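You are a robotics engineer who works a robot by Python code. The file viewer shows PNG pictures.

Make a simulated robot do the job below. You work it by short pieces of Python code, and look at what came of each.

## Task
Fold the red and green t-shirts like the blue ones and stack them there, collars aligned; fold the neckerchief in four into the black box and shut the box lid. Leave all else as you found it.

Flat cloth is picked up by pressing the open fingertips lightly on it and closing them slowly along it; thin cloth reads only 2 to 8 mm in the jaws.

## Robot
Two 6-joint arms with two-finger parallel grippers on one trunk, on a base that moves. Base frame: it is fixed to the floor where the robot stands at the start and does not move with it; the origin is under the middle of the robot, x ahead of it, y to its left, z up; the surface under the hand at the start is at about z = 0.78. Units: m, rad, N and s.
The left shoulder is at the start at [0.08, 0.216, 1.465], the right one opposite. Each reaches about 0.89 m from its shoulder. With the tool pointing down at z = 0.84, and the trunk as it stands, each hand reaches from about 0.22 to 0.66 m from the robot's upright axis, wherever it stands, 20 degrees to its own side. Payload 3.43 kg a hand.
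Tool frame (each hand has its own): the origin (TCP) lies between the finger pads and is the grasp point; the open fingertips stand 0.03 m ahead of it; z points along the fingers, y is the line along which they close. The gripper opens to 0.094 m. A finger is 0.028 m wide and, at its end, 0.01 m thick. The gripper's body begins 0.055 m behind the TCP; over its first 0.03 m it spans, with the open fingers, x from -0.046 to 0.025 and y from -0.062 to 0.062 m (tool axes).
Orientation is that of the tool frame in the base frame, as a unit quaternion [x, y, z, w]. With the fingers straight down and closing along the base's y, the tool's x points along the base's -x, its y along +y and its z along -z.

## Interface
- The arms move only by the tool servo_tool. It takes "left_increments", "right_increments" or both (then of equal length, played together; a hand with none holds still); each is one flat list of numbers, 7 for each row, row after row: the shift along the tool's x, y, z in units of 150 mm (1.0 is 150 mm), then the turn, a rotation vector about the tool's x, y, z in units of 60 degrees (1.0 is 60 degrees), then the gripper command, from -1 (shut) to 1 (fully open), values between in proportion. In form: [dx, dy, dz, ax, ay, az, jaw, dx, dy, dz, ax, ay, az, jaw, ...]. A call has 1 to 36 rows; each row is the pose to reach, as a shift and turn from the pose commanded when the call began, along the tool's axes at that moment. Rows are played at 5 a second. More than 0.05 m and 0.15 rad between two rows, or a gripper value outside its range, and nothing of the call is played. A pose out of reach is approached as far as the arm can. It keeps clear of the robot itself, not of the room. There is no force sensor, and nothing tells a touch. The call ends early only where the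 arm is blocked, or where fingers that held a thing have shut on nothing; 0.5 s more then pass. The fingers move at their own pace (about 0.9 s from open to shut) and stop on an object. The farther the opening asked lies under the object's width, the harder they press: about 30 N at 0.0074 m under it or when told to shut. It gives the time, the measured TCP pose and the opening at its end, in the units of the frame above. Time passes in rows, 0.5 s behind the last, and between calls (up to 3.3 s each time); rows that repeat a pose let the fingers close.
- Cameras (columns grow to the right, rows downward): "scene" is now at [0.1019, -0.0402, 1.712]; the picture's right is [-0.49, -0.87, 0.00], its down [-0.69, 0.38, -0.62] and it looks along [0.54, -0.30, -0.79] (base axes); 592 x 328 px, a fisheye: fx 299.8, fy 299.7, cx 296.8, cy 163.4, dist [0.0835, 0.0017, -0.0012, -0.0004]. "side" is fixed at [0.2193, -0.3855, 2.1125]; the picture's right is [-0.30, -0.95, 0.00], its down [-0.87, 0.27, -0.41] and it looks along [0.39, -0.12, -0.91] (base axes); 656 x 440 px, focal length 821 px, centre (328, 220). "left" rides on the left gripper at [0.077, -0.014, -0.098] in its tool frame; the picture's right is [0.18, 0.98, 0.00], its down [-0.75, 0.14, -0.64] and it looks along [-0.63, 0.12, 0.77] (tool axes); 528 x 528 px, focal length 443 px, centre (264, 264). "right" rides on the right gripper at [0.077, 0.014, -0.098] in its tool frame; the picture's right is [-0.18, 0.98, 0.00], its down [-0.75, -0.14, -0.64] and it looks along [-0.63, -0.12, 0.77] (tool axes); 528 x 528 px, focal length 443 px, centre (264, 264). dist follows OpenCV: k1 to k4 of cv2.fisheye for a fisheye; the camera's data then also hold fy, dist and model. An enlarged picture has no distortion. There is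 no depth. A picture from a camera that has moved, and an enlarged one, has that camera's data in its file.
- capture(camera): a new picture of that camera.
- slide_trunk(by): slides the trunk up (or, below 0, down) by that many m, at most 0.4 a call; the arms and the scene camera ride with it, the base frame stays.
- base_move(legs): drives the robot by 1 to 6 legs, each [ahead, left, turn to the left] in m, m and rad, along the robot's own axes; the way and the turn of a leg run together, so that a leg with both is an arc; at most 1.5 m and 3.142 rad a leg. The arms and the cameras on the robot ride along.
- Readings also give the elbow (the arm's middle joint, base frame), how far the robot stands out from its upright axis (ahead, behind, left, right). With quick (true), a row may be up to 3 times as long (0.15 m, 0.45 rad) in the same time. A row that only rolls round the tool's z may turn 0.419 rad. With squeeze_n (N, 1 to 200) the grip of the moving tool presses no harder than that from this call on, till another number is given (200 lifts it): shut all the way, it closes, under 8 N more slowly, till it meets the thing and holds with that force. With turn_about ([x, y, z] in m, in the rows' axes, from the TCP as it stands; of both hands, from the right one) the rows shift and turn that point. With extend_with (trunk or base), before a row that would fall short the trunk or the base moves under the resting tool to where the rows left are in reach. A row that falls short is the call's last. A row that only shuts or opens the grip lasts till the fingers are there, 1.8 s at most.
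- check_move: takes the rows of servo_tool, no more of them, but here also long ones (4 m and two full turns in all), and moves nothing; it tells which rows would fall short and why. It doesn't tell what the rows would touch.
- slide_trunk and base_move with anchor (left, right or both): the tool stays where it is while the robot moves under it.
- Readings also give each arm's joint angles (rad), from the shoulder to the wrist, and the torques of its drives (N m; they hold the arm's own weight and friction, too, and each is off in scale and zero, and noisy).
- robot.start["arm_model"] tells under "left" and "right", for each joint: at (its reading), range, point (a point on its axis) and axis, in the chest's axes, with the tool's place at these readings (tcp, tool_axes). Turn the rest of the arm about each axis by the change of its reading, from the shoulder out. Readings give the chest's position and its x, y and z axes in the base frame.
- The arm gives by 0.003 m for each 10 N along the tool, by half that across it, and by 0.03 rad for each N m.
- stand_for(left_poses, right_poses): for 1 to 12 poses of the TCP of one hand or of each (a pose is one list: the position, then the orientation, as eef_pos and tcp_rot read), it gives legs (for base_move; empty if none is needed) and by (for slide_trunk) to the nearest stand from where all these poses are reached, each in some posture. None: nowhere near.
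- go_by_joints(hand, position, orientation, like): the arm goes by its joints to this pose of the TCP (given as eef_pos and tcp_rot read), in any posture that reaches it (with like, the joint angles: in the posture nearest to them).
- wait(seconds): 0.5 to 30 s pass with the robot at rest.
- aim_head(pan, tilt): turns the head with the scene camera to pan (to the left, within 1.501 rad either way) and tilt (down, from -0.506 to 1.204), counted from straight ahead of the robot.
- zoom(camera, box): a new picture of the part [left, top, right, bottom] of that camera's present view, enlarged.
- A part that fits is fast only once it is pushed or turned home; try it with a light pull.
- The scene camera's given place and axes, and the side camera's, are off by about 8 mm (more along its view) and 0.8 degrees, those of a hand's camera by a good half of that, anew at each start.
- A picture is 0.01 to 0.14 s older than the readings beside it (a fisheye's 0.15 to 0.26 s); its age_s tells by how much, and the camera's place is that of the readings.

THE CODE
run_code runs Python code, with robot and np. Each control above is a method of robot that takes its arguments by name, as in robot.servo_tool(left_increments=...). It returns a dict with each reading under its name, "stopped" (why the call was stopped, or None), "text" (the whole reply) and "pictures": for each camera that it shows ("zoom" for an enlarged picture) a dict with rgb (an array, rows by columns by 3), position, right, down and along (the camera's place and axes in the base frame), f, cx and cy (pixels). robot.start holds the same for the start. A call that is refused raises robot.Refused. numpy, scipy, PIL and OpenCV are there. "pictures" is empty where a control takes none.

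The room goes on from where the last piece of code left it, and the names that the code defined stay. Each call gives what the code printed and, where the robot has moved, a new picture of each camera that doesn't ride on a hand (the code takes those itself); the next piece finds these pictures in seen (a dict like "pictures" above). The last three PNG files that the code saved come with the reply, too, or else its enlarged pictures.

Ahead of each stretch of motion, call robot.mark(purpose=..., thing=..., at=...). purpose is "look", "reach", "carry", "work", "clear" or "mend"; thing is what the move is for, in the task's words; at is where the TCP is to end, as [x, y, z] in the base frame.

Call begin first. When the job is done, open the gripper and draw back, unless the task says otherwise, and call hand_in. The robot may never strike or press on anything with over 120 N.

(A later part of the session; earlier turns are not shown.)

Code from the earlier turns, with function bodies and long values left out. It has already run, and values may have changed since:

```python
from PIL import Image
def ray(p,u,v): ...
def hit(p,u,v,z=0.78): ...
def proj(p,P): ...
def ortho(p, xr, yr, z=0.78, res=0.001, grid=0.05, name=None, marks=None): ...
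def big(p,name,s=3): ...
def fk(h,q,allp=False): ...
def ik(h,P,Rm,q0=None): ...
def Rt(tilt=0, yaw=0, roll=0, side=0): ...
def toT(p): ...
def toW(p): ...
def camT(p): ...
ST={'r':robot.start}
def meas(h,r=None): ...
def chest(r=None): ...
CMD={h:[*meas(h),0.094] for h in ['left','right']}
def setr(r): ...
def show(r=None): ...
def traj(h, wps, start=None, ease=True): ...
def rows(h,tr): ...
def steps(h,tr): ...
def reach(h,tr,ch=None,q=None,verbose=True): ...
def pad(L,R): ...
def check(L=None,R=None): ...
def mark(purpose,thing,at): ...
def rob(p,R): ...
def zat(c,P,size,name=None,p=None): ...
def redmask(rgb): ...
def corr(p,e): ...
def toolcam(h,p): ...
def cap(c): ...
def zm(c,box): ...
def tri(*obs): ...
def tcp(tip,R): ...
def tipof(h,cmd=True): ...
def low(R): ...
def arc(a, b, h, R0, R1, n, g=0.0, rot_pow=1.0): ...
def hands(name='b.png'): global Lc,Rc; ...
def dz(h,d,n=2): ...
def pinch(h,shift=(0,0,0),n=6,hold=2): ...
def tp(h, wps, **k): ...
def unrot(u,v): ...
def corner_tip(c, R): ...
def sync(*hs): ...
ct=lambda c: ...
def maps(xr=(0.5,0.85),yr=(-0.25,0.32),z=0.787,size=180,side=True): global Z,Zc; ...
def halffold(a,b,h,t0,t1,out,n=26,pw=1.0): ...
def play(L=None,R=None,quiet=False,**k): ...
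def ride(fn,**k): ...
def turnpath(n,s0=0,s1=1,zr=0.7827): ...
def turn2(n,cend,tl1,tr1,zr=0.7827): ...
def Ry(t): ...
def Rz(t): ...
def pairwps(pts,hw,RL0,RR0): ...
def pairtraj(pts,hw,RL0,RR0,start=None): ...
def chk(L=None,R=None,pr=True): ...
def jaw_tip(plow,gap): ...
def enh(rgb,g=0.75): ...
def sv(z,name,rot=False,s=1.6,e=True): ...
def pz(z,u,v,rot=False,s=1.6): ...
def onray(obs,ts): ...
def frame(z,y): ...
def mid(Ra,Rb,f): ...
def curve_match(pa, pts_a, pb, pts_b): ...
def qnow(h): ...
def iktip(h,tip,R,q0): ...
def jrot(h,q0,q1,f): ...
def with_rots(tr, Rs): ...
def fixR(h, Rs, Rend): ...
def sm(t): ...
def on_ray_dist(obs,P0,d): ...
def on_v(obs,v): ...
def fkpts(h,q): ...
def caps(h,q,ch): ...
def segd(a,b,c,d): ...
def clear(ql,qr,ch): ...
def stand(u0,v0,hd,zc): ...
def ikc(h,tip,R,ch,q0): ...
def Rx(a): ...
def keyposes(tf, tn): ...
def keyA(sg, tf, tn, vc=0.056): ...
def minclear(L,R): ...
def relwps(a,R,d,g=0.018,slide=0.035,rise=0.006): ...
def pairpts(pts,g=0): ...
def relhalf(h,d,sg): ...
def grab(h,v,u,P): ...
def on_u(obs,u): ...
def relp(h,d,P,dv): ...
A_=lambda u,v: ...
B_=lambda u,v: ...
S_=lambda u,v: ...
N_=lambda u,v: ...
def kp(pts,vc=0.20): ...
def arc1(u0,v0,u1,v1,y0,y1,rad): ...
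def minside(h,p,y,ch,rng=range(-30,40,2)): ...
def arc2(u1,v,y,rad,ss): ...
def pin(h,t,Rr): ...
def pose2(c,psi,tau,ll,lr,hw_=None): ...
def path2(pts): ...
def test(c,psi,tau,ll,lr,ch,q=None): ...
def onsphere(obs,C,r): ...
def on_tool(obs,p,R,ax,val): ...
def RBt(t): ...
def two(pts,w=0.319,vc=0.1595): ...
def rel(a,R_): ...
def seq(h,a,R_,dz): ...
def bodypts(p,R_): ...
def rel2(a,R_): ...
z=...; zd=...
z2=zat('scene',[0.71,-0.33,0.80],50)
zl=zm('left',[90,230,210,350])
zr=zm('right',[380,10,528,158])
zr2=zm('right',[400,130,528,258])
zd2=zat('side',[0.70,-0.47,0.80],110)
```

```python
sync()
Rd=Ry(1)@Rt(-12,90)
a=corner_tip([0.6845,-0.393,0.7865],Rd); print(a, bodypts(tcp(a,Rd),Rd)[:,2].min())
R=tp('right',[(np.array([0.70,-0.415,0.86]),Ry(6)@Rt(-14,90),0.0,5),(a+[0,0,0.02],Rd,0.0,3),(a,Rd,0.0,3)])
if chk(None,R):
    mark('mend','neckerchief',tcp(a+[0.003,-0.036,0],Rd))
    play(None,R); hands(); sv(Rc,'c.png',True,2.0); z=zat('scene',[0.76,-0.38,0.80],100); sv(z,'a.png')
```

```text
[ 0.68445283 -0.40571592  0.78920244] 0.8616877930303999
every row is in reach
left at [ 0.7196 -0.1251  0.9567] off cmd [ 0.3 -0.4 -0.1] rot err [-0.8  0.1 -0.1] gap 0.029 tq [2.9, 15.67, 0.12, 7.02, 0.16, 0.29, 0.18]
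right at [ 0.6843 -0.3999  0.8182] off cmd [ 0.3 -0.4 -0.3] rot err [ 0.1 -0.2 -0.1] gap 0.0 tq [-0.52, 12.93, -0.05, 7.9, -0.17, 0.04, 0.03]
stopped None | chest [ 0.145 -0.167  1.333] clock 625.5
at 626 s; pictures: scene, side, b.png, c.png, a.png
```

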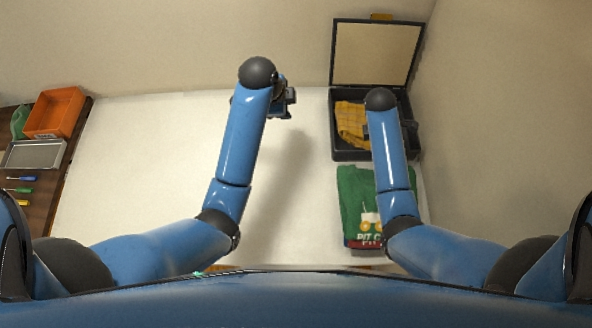

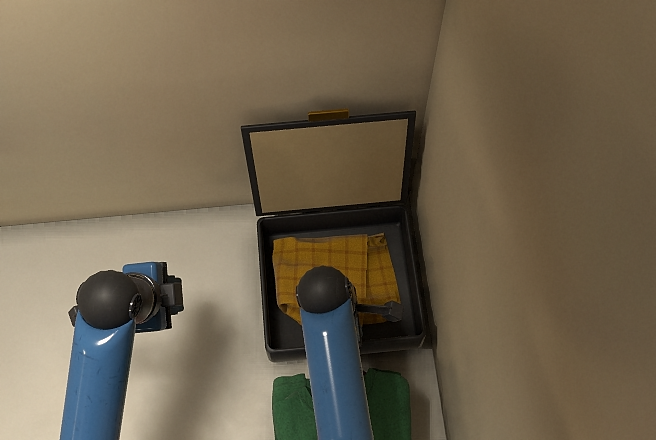

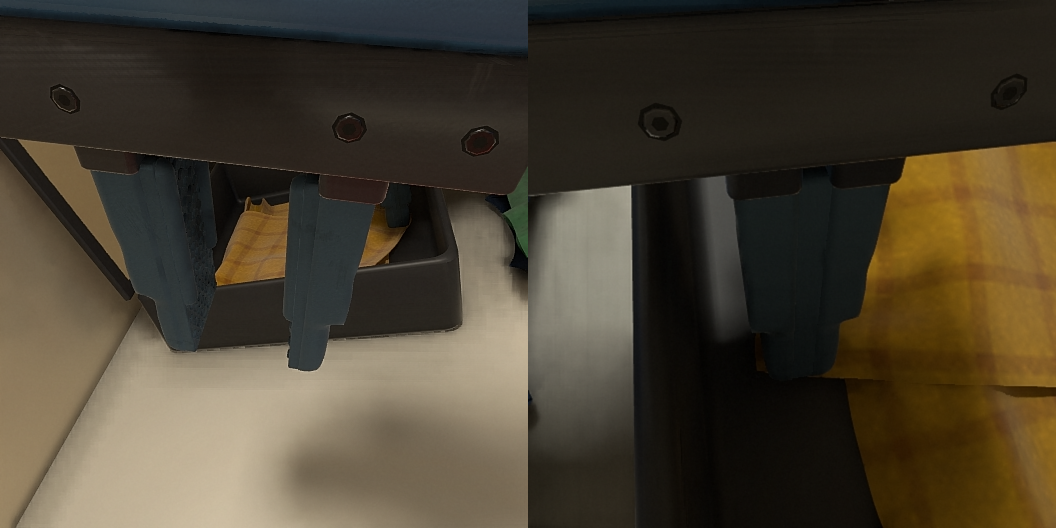

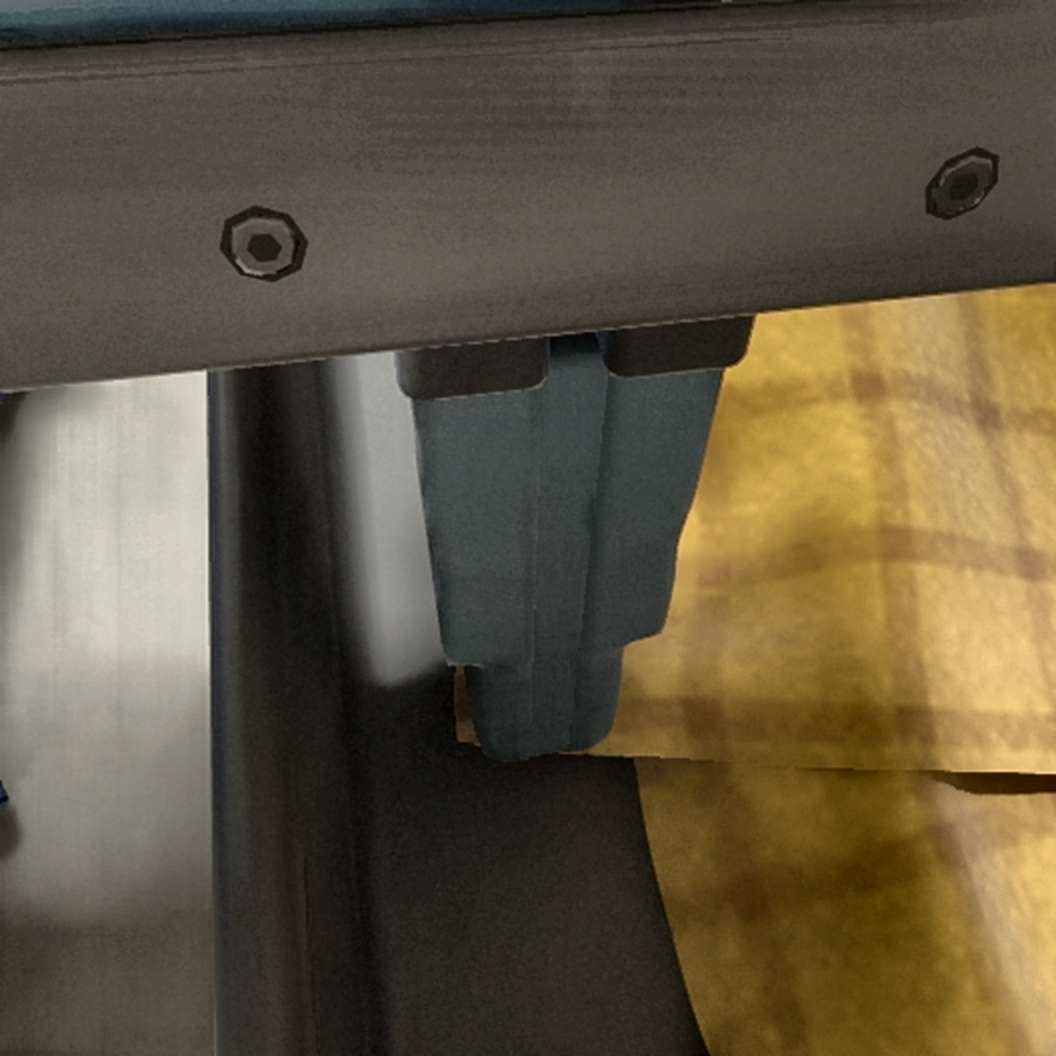

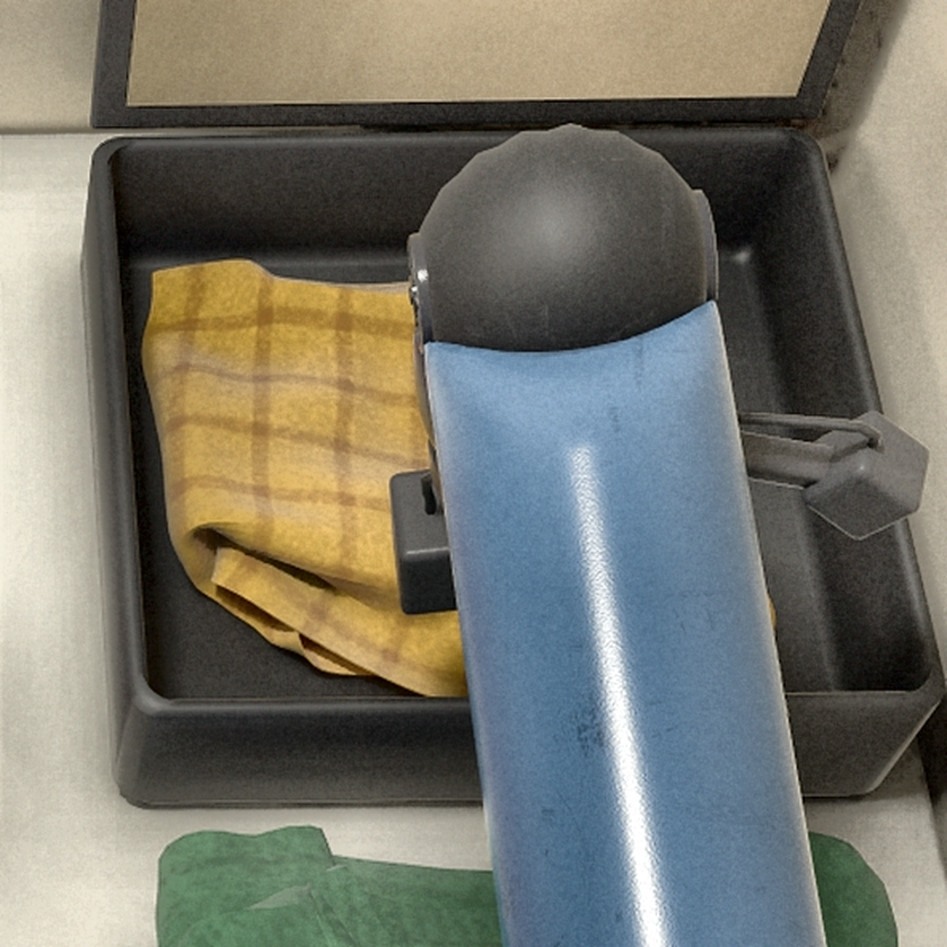

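```python
for dz in (0.003,0.005):
    b=a-[0,0,dz]
    play(None,tp('right',[(b,Rd,0,2)]),quiet=True)
    e=(meas('right')[0]-CMD['right'][0])[2]; print(dz,round(e*1000,1),ST['r']['right_joint torques'])
    if e>0.0005: break
if e>0.0005:
    R=tp('right',[(b+[0.003,-0.037,0],Rd,0,6)])
    play(None,R)
hands(); sv(Rc,'c.png',True,2.0); z=zat('scene',[0.76,-0.38,0.80],100); sv(z,'a.png')
```

```text
0.003 1.8 [-0.69, 12.27, 0.04, 6.05, 0.02, 0.28, 0.08]
left at [ 0.7194 -0.1249  0.9568] off cmd [ 0.  -0.2  0. ] rot err [-0.8 -0.  -0.1] gap 0.029 tq [2.53, 15.42, 0.38, 6.59, 0.18, 0.19, 0.21]
right at [ 0.6871 -0.4362  0.8173] off cmd [0.2 0.3 1.8] rot err [ 0.2 -0.4 -0. ] gap 0.0 tq [-0.06, 12.05, -0.12, 6.68, -0.35, 0.05, -0.02]
stopped None | chest [ 0.144 -0.166  1.333] clock 627.5
at 628 s; pictures: scene, side, b.png, c.png, a.png
```

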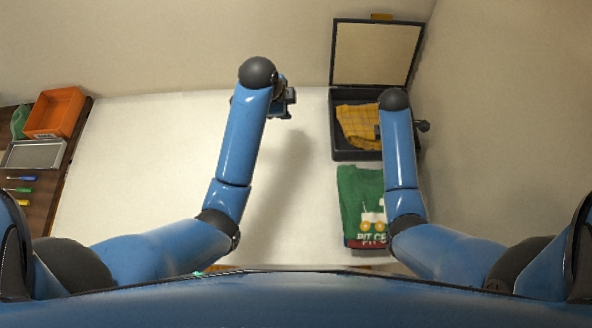

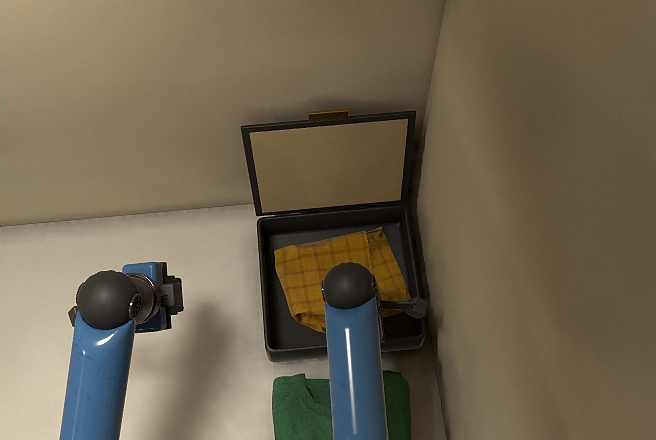

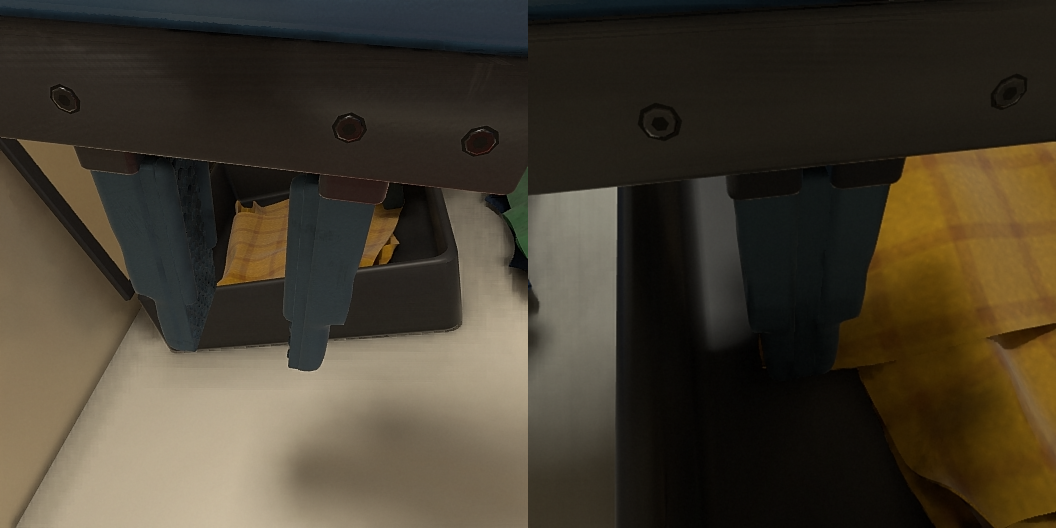

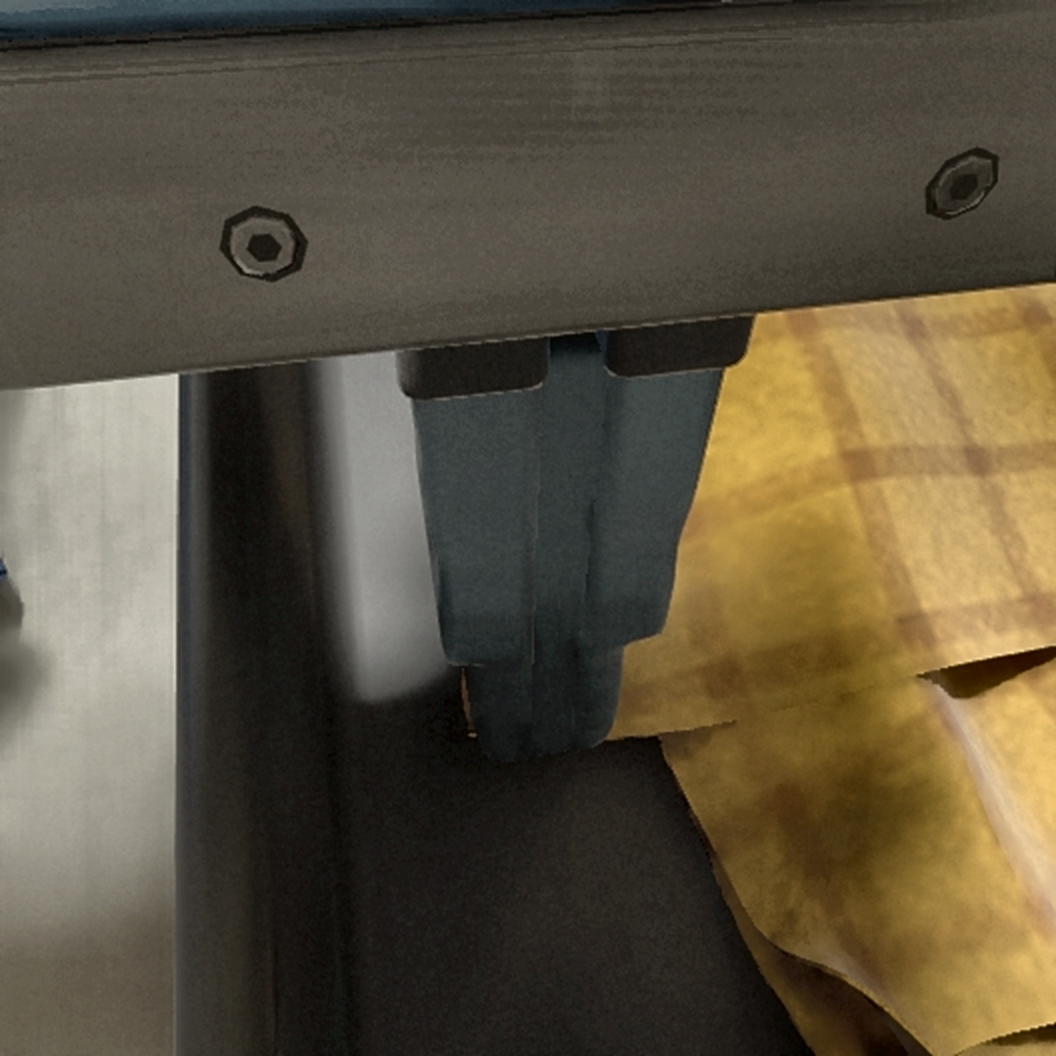

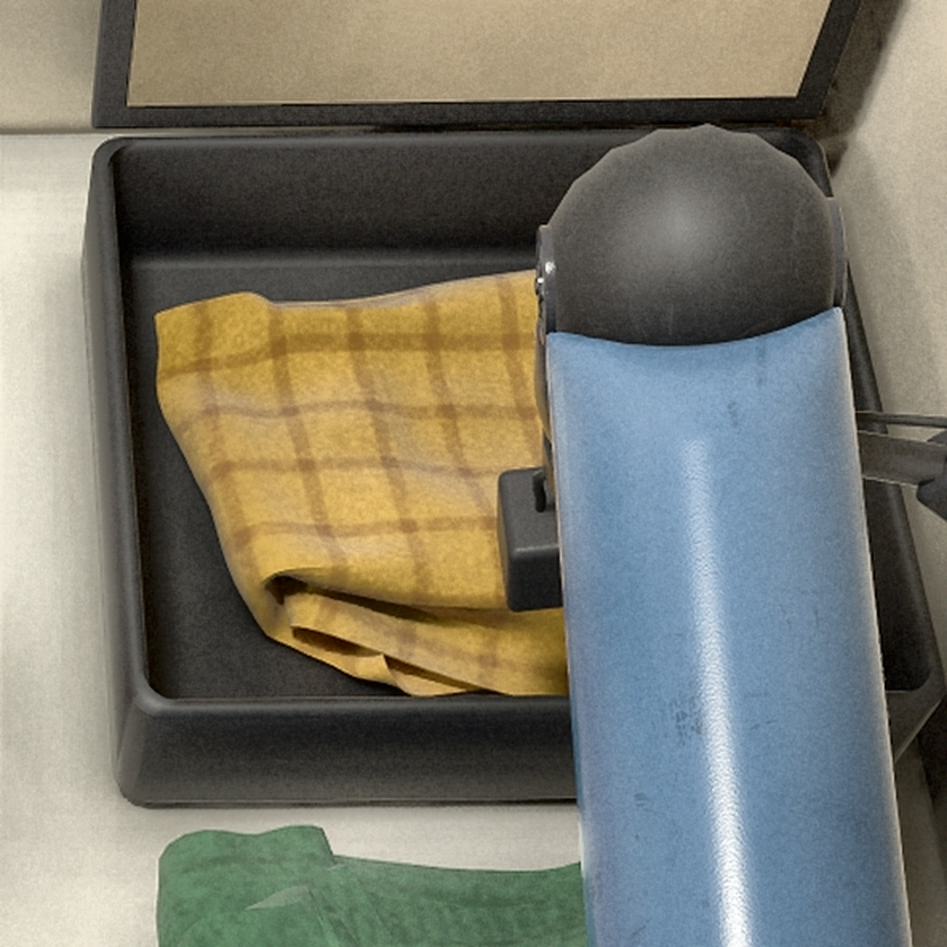

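```python
zd=zat('side',[0.76,-0.40,0.80],170); sv(zd,'a.png')
zl=zm('left',[90,230,300,350+90]); sv(zl,'c.png',True,1.8)
print(hit(*pz(Rc,950,1056,True,2),0.795),hit(*pz(Rc,470,738,True,2),0.788))
```

```text
[ 0.73020628 -0.50378497  0.795     ] [ 0.67590636 -0.45108065  0.788     ]
at 628 s; pictures: a.png, c.png
```

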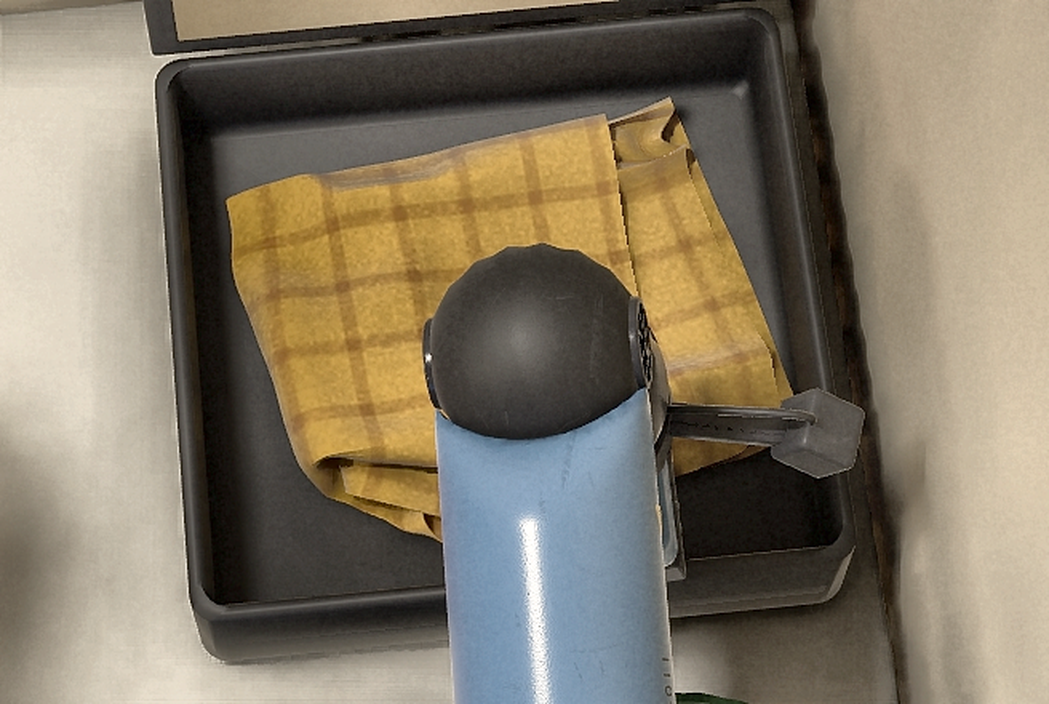

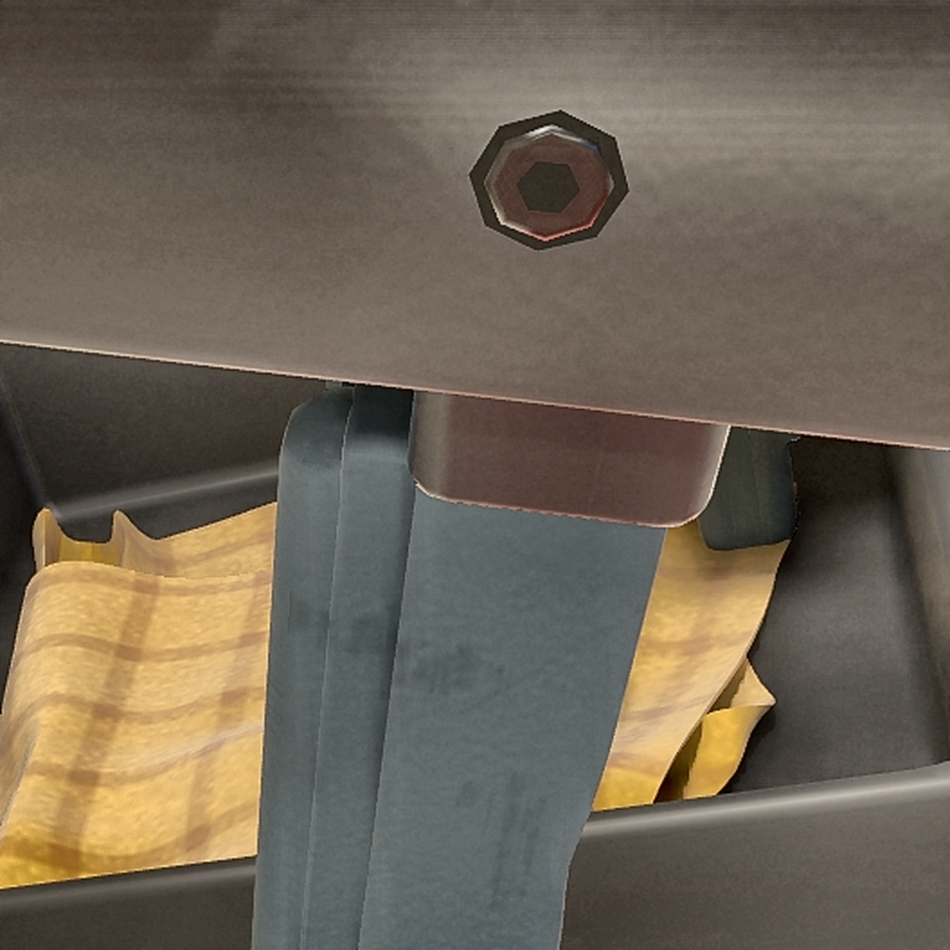

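```python
def RS(s,yaw=0,t=0): return Rx(s)@Ry(t)@Rt(0,yaw)
print(RS(5)[:,2],RS(5)[:,1])
e1=hit(*pz(Rc,600,741,True,2),0.787); e2=hit(*pz(Rc,735,722,True,2),0.79); print(e1,e2)
cur=tipof('right')
a=np.array([0.688,-0.4385,0.7835])
R=tp('right',[(cur+[0,0.002,0.025],Rd,0.0,3),(np.array([0.695,-0.43,0.835]),Ry(3)@Rt(-8,50),0.02,4),(a+[0.002,0,0.04],RS(1,0,1),0.038,5)])
for T_ in R[::2]:
    b_=bodypts(*T_[:2]); print(b_[:,2].min().round(3),b_[:,1].min().round(3),(T_[0]+T_[1]@np.array([0.101,0.014,-0.108])).round(3))
if chk(None,R):
    mark('mend','neckerchief',tcp(a,RS(3.5)))
    play(None,R); hands(); sv(Rc,'c.png',True,2.0)
```

```text
[ 0.          0.08715574 -0.9961947 ] [0.         0.9961947  0.08715574]
[ 0.69594337 -0.45457857  0.787     ] [ 0.71701735 -0.45583887  0.79      ]
0.864 -0.449 [ 0.671 -0.513  0.947]
0.884 -0.448 [ 0.671 -0.511  0.967]
0.9 -0.46 [ 0.653 -0.503  0.979]
0.912 -0.48 [ 0.625 -0.483  0.982]
0.913 -0.496 [ 0.599 -0.458  0.972]
0.909 -0.502 [ 0.587 -0.431  0.962]
every row is in reach
left at [ 0.7196 -0.1251  0.9568] off cmd [ 0.3 -0.4  0. ] rot err [-0.8 -0.  -0.1] gap 0.029 tq [2.84, 15.12, -0.15, 6.6, 0.18, 0.17, 0.24]
right at [ 0.6897 -0.4392  0.8538] off cmd [ 0.2 -0.2  0.3] rot err [-0.2  0.  -0. ] gap 0.038 tq [-0.14, 13.98, -0.08, 7.16, 0.18, -0.09, 0.03]
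stopped None | chest [ 0.145 -0.167  1.333] clock 631.8
at 632 s; pictures: scene, side, b.png, c.png
```

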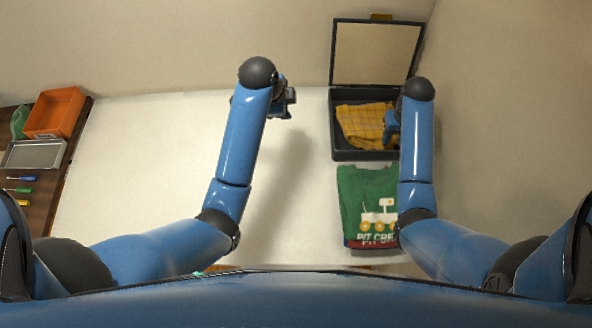

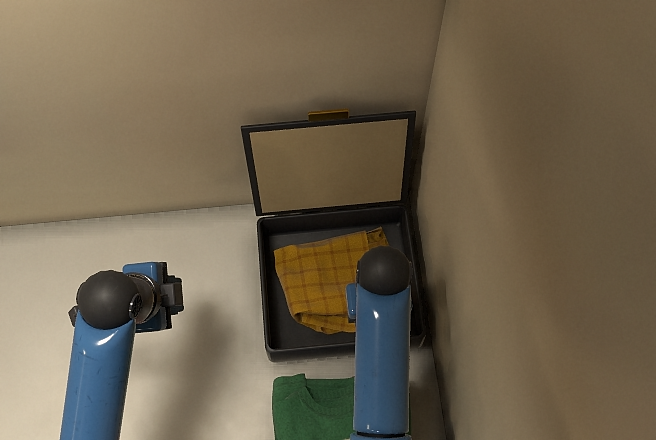

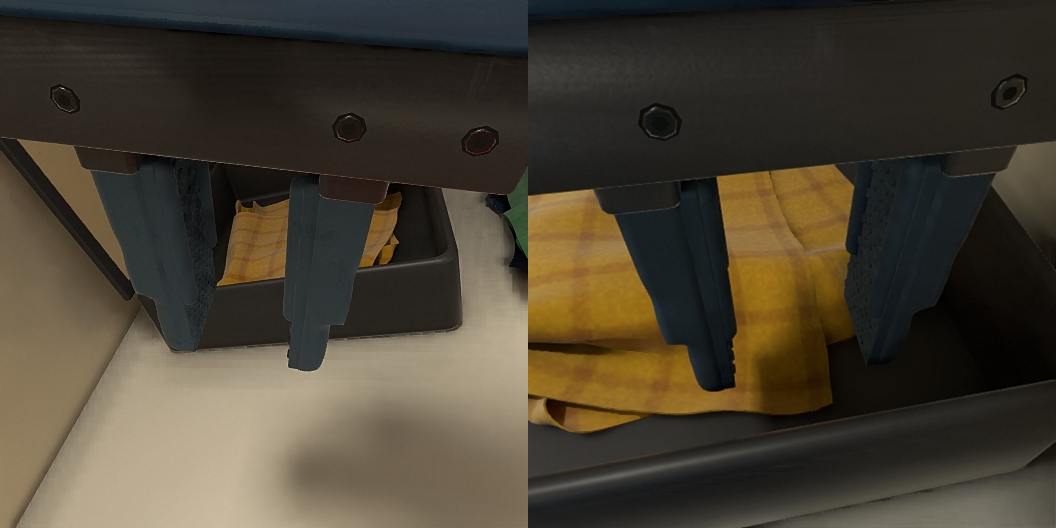

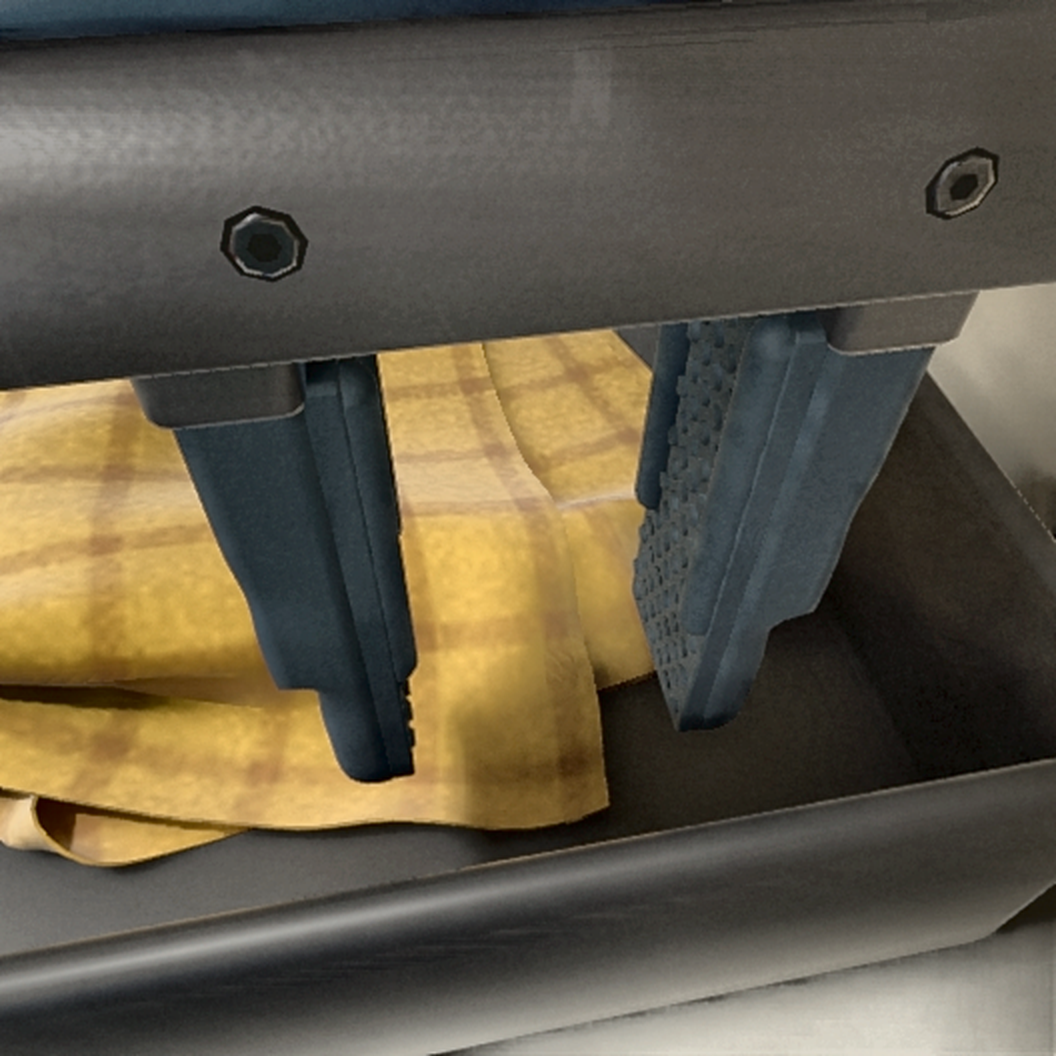

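```python
for a_,b_ in [(608,806),(598,690),(400,820),(650,675)]: print(hit(*pz(Rc,a_,b_,True,2),0.788).round(4))
Bc=hit(*pz(Rc,608,806,True,2),0.789)
a=np.array([Bc[0]+0.0095,Bc[1]-0.006+0.019,0.7835]); print(a)
R=tp('right',[(a+[0,0,0.012],RS(3.5),0.038,3),(a,RS(3.5),0.038,3),(a,RS(3.5),0.038,1),(a+[0,0,-0.0003],RS(5.5),0.017,4),(a+[0,0,-0.0005],RS(7),0.0,4),(a+[0,0,-0.0005],RS(7),0,2),(a+[0.004,0.004,0.045],RS(2,0,2),0,4)])
print(min(bodypts(*T_[:2])[:,1].min() for T_ in R),min(bodypts(*T_[:2])[:,2].min() for T_ in R))
if chk(None,R):
    play(None,R); hands(); sv(Rc,'c.png',True,2.0)
```

```text
[ 0.6822 -0.4515  0.788 ]
[ 0.7066 -0.4554  0.788 ]
[ 0.6868 -0.413   0.788 ]
[ 0.708  -0.4668  0.788 ]
[ 0.69127    -0.43829629  0.7835    ]
-0.5138543521012571 0.8598186325538699
every row is in reach
left at [ 0.7197 -0.1251  0.9568] off cmd [ 0.4 -0.4  0. ] rot err [-0.7  0.  -0. ] gap 0.029 tq [2.46, 15.56, -0.31, 7.03, 0.13, 0.21, 0.23]
right at [ 0.6938 -0.4359  0.8587] off cmd [-0.4 -0.6  0.2] rot err [-0.2 -0.2 -0. ] gap 0.0025 tq [-0.94, 14.23, -0.04, 7.5, 0.2, -0.1, 0.06]
stopped None | chest [ 0.145 -0.167  1.333] clock 636.5
at 637 s; pictures: scene, side, b.png, c.png
```

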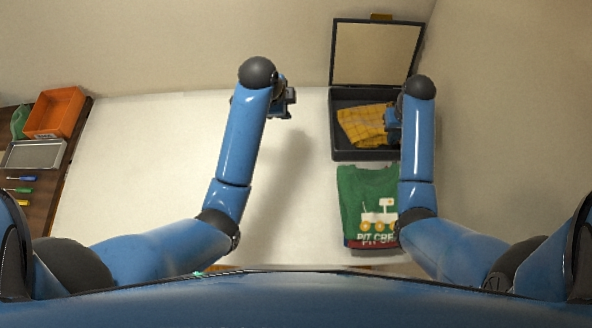

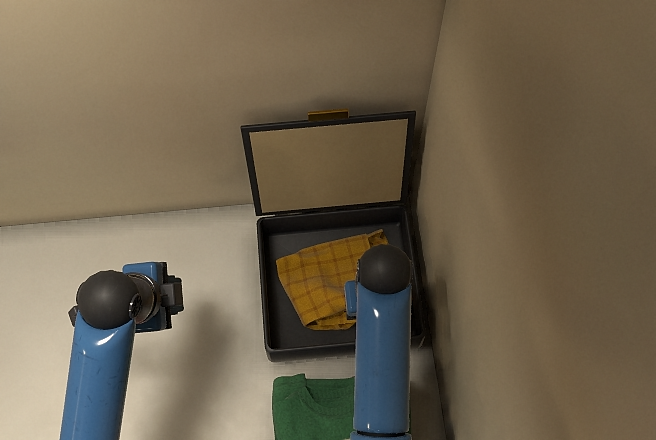

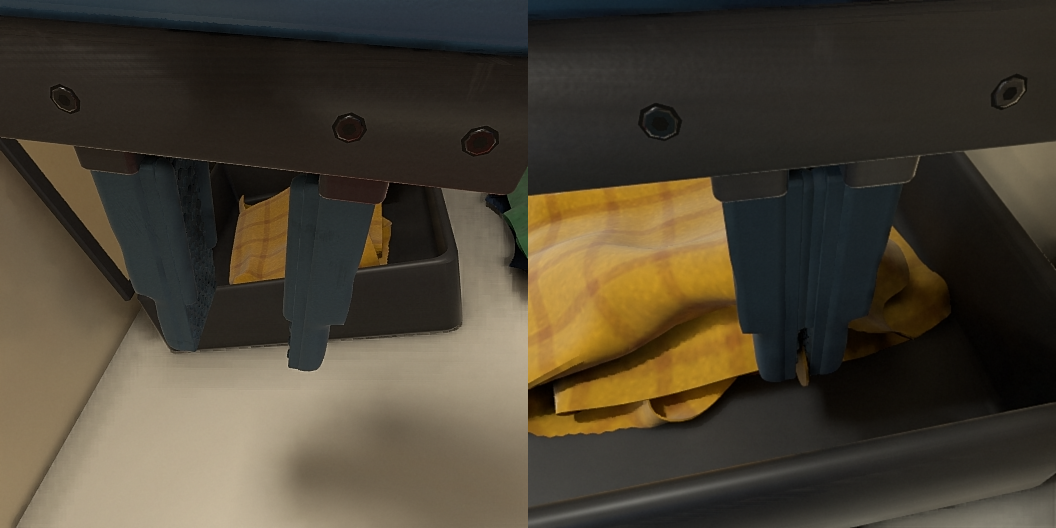

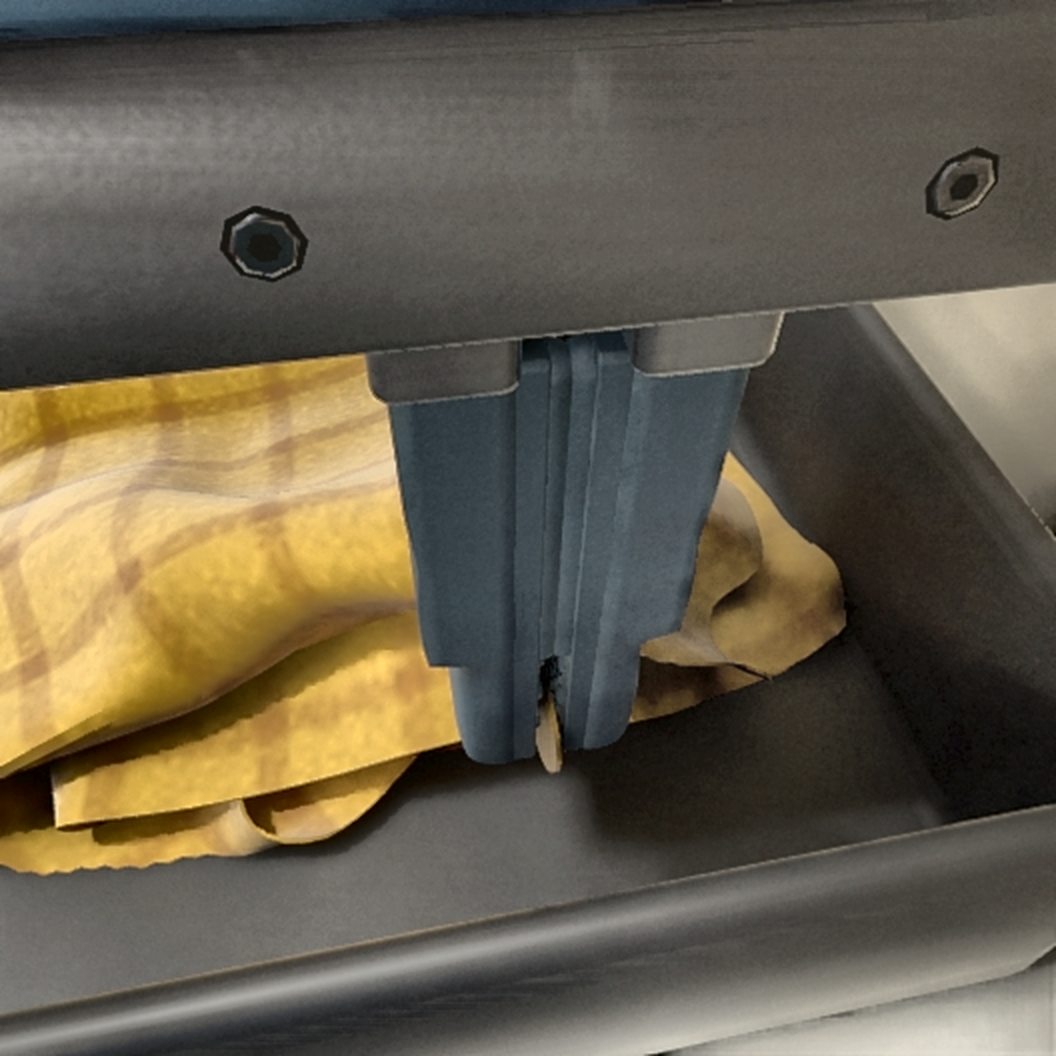

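```python
R=tp('right',[(np.array([0.725,-0.41,0.93]),Ry(15)@Rt(0,18),0,4),(np.array([0.77,-0.385,1.07]),Ry(36)@Rt(0,52),0,5),(np.array([0.80,-0.35,1.25]),Ry(66)@Rt(0,90),0,7)])
print(np.round([(T_[0]+T_[1]@np.array([0.101,0.014,-0.108]))[1] for T_ in R],3)); minclear(None,R)
if chk(None,R):
    mark('mend','neckerchief',R[-1][0])
    play(None,R)
    ride(robot.base_move,legs=[[-0.04,0.2,0.0]]); show()
    hands(); z=zat('scene',[0.76,-0.16,1.0],200); sv(z,'a.png'); zd=zat('side',[0.76,-0.16,0.92],260); sv(zd,'c.png')
```

```text
[-0.425 -0.424 -0.425 -0.428 -0.432 -0.439 -0.446 -0.452 -0.456 -0.457
 -0.456 -0.455 -0.453 -0.452 -0.451 -0.451]
clear [0.21 0.2  0.19 0.18 0.17 0.17 0.17 0.17 0.18 0.18 0.18 0.18 0.18 0.19
 0.19 0.2 ] ik 0.0
every row is in reach
left at [ 0.7197 -0.125   0.9567] off cmd [ 0.4 -0.3 -0.1] rot err [-0.8  0.1 -0.1] gap 0.029 tq [2.62, 15.68, 0.2, 6.67, 0.13, 0.25, 0.26]
right at [ 0.7718 -0.3499  1.2631] off cmd [-0.8  0.1  0.9] rot err [-0.2 -0.  -0.1] gap 0.0025 tq [-0.19, 14.82, -0.11, 4.41, 0.12, 1.29, 0.0]
stopped None | chest [ 0.145 -0.167  1.333] clock 641.3
left at [0.6808 0.0685 0.9566] off cmd [0. 0. 0.] rot err [-0.8  0.1  0. ] gap 0.029 tq [2.85, 16.0, 0.0, 6.6, 0.02, 0.08, 0.32]
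right at [ 0.7328 -0.1571  1.2613] off cmd [0. 0. 0.] rot err [-0.1  0.  -0.1] gap 0.0025 tq [-0.76, 15.54, -0.14, 4.66, 0.17, 1.23, -0.02]
stopped None | chest [0.106 0.027 1.333] clock 643.3
at 645 s; pictures: scene, side, b.png, a.png, c.png
```

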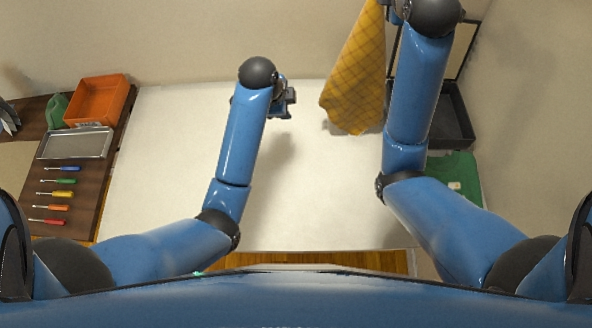

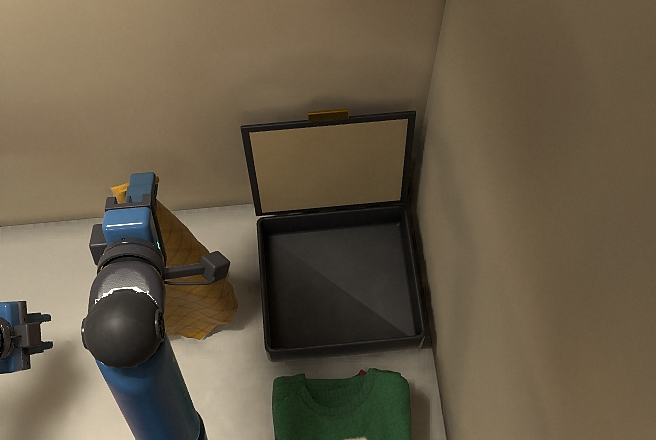

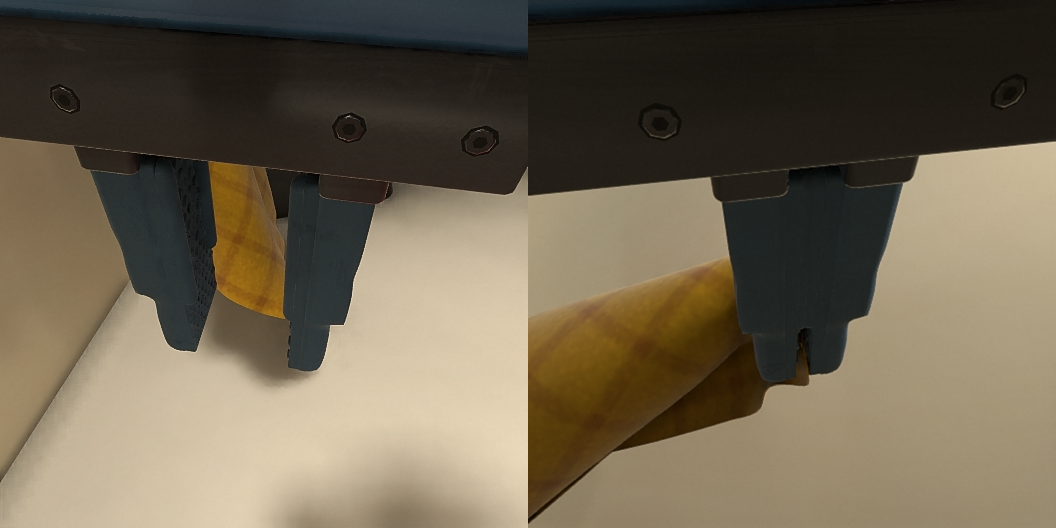

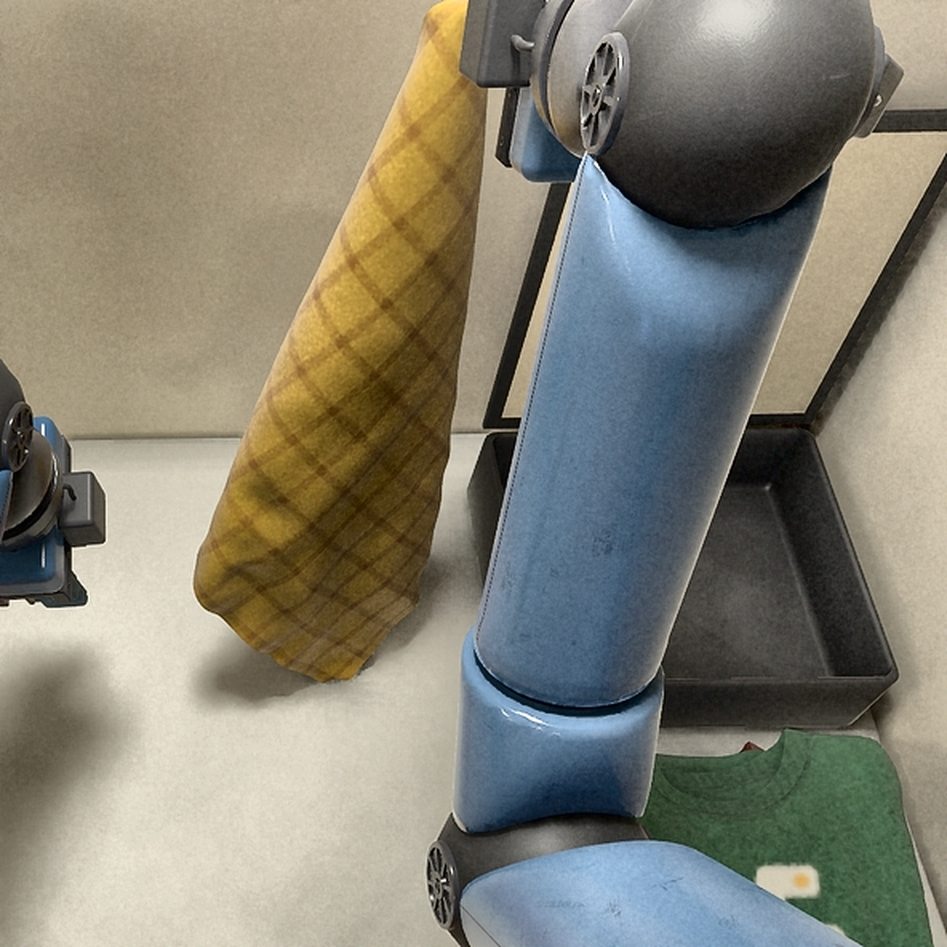

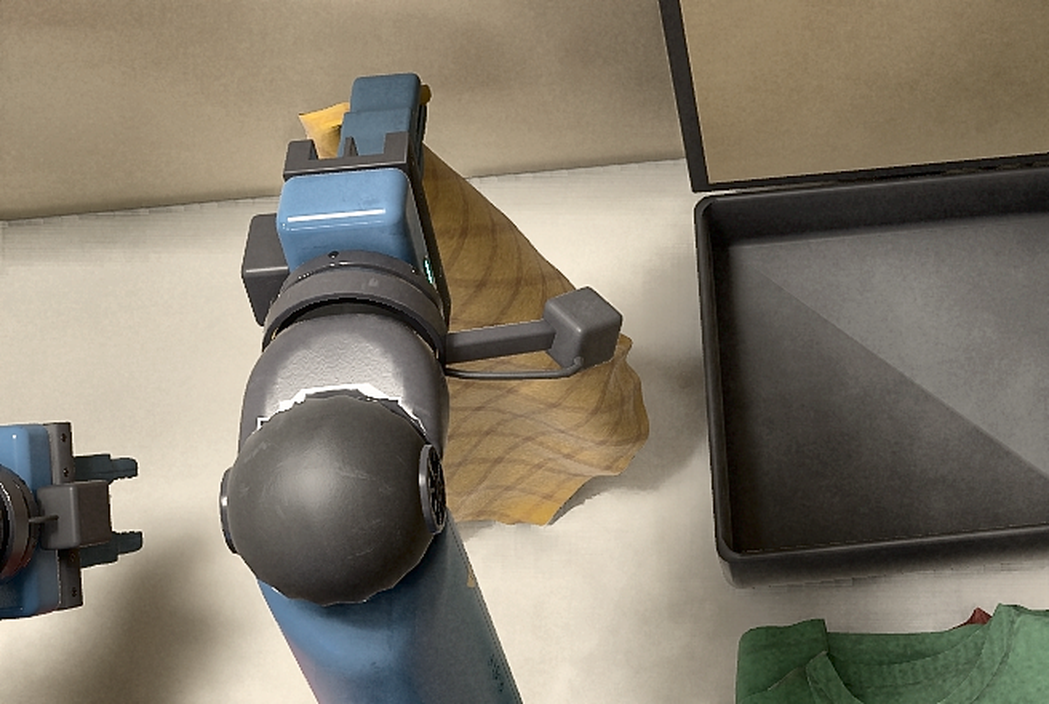

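```python
R=tp('right',[(np.array([0.825,-0.06,1.262]),Ry(64)@Rt(0,90),0,4),(np.array([0.74,-0.03,1.16]),Ry(52)@Rt(0,90),0,5),(np.array([0.53,-0.03,0.975]),Ry(33)@Rt(0,90),0,8)])
L=tp('left',[(np.array([0.68,0.22,0.93]),Ry(18)@Rt(5,-90),0.036,8)])
minclear(L,R)
if chk(L,R):
    mark('mend','neckerchief',R[-1][0])
    play(L,R); hands(); maps((0.45,0.93),(-0.25,0.2),0.785,190,side=False); Zc=zm('side',[0,200,240,440]); sv(Zc,'c.png')
```

```text
clear [0.19 0.18 0.17 0.18 0.19 0.2  0.2  0.19 0.18 0.17 0.17 0.17 0.17 0.17
 0.17 0.17 0.17] ik 0.0
every row is in reach
left at [0.67   0.226  0.9563] off cmd [-0.7  3.4 -2.1] rot err [-1.   0.2 -0.2] gap 0.035 tq [2.81, 13.69, -0.2, 6.25, 0.18, 0.19, 0.26]
right at [ 0.513  -0.0268  0.9999] off cmd [-0.6  3.2 -0.3] rot err [-0.3 -0.1 -0.2] gap 0.0025 tq [-0.15, 7.02, -0.18, 6.4, -0.13, 0.52, -0.02]
stopped None | chest [0.105 0.031 1.333] clock 652.8
at 653 s; pictures: scene, side, b.png, a.png, c.png
```

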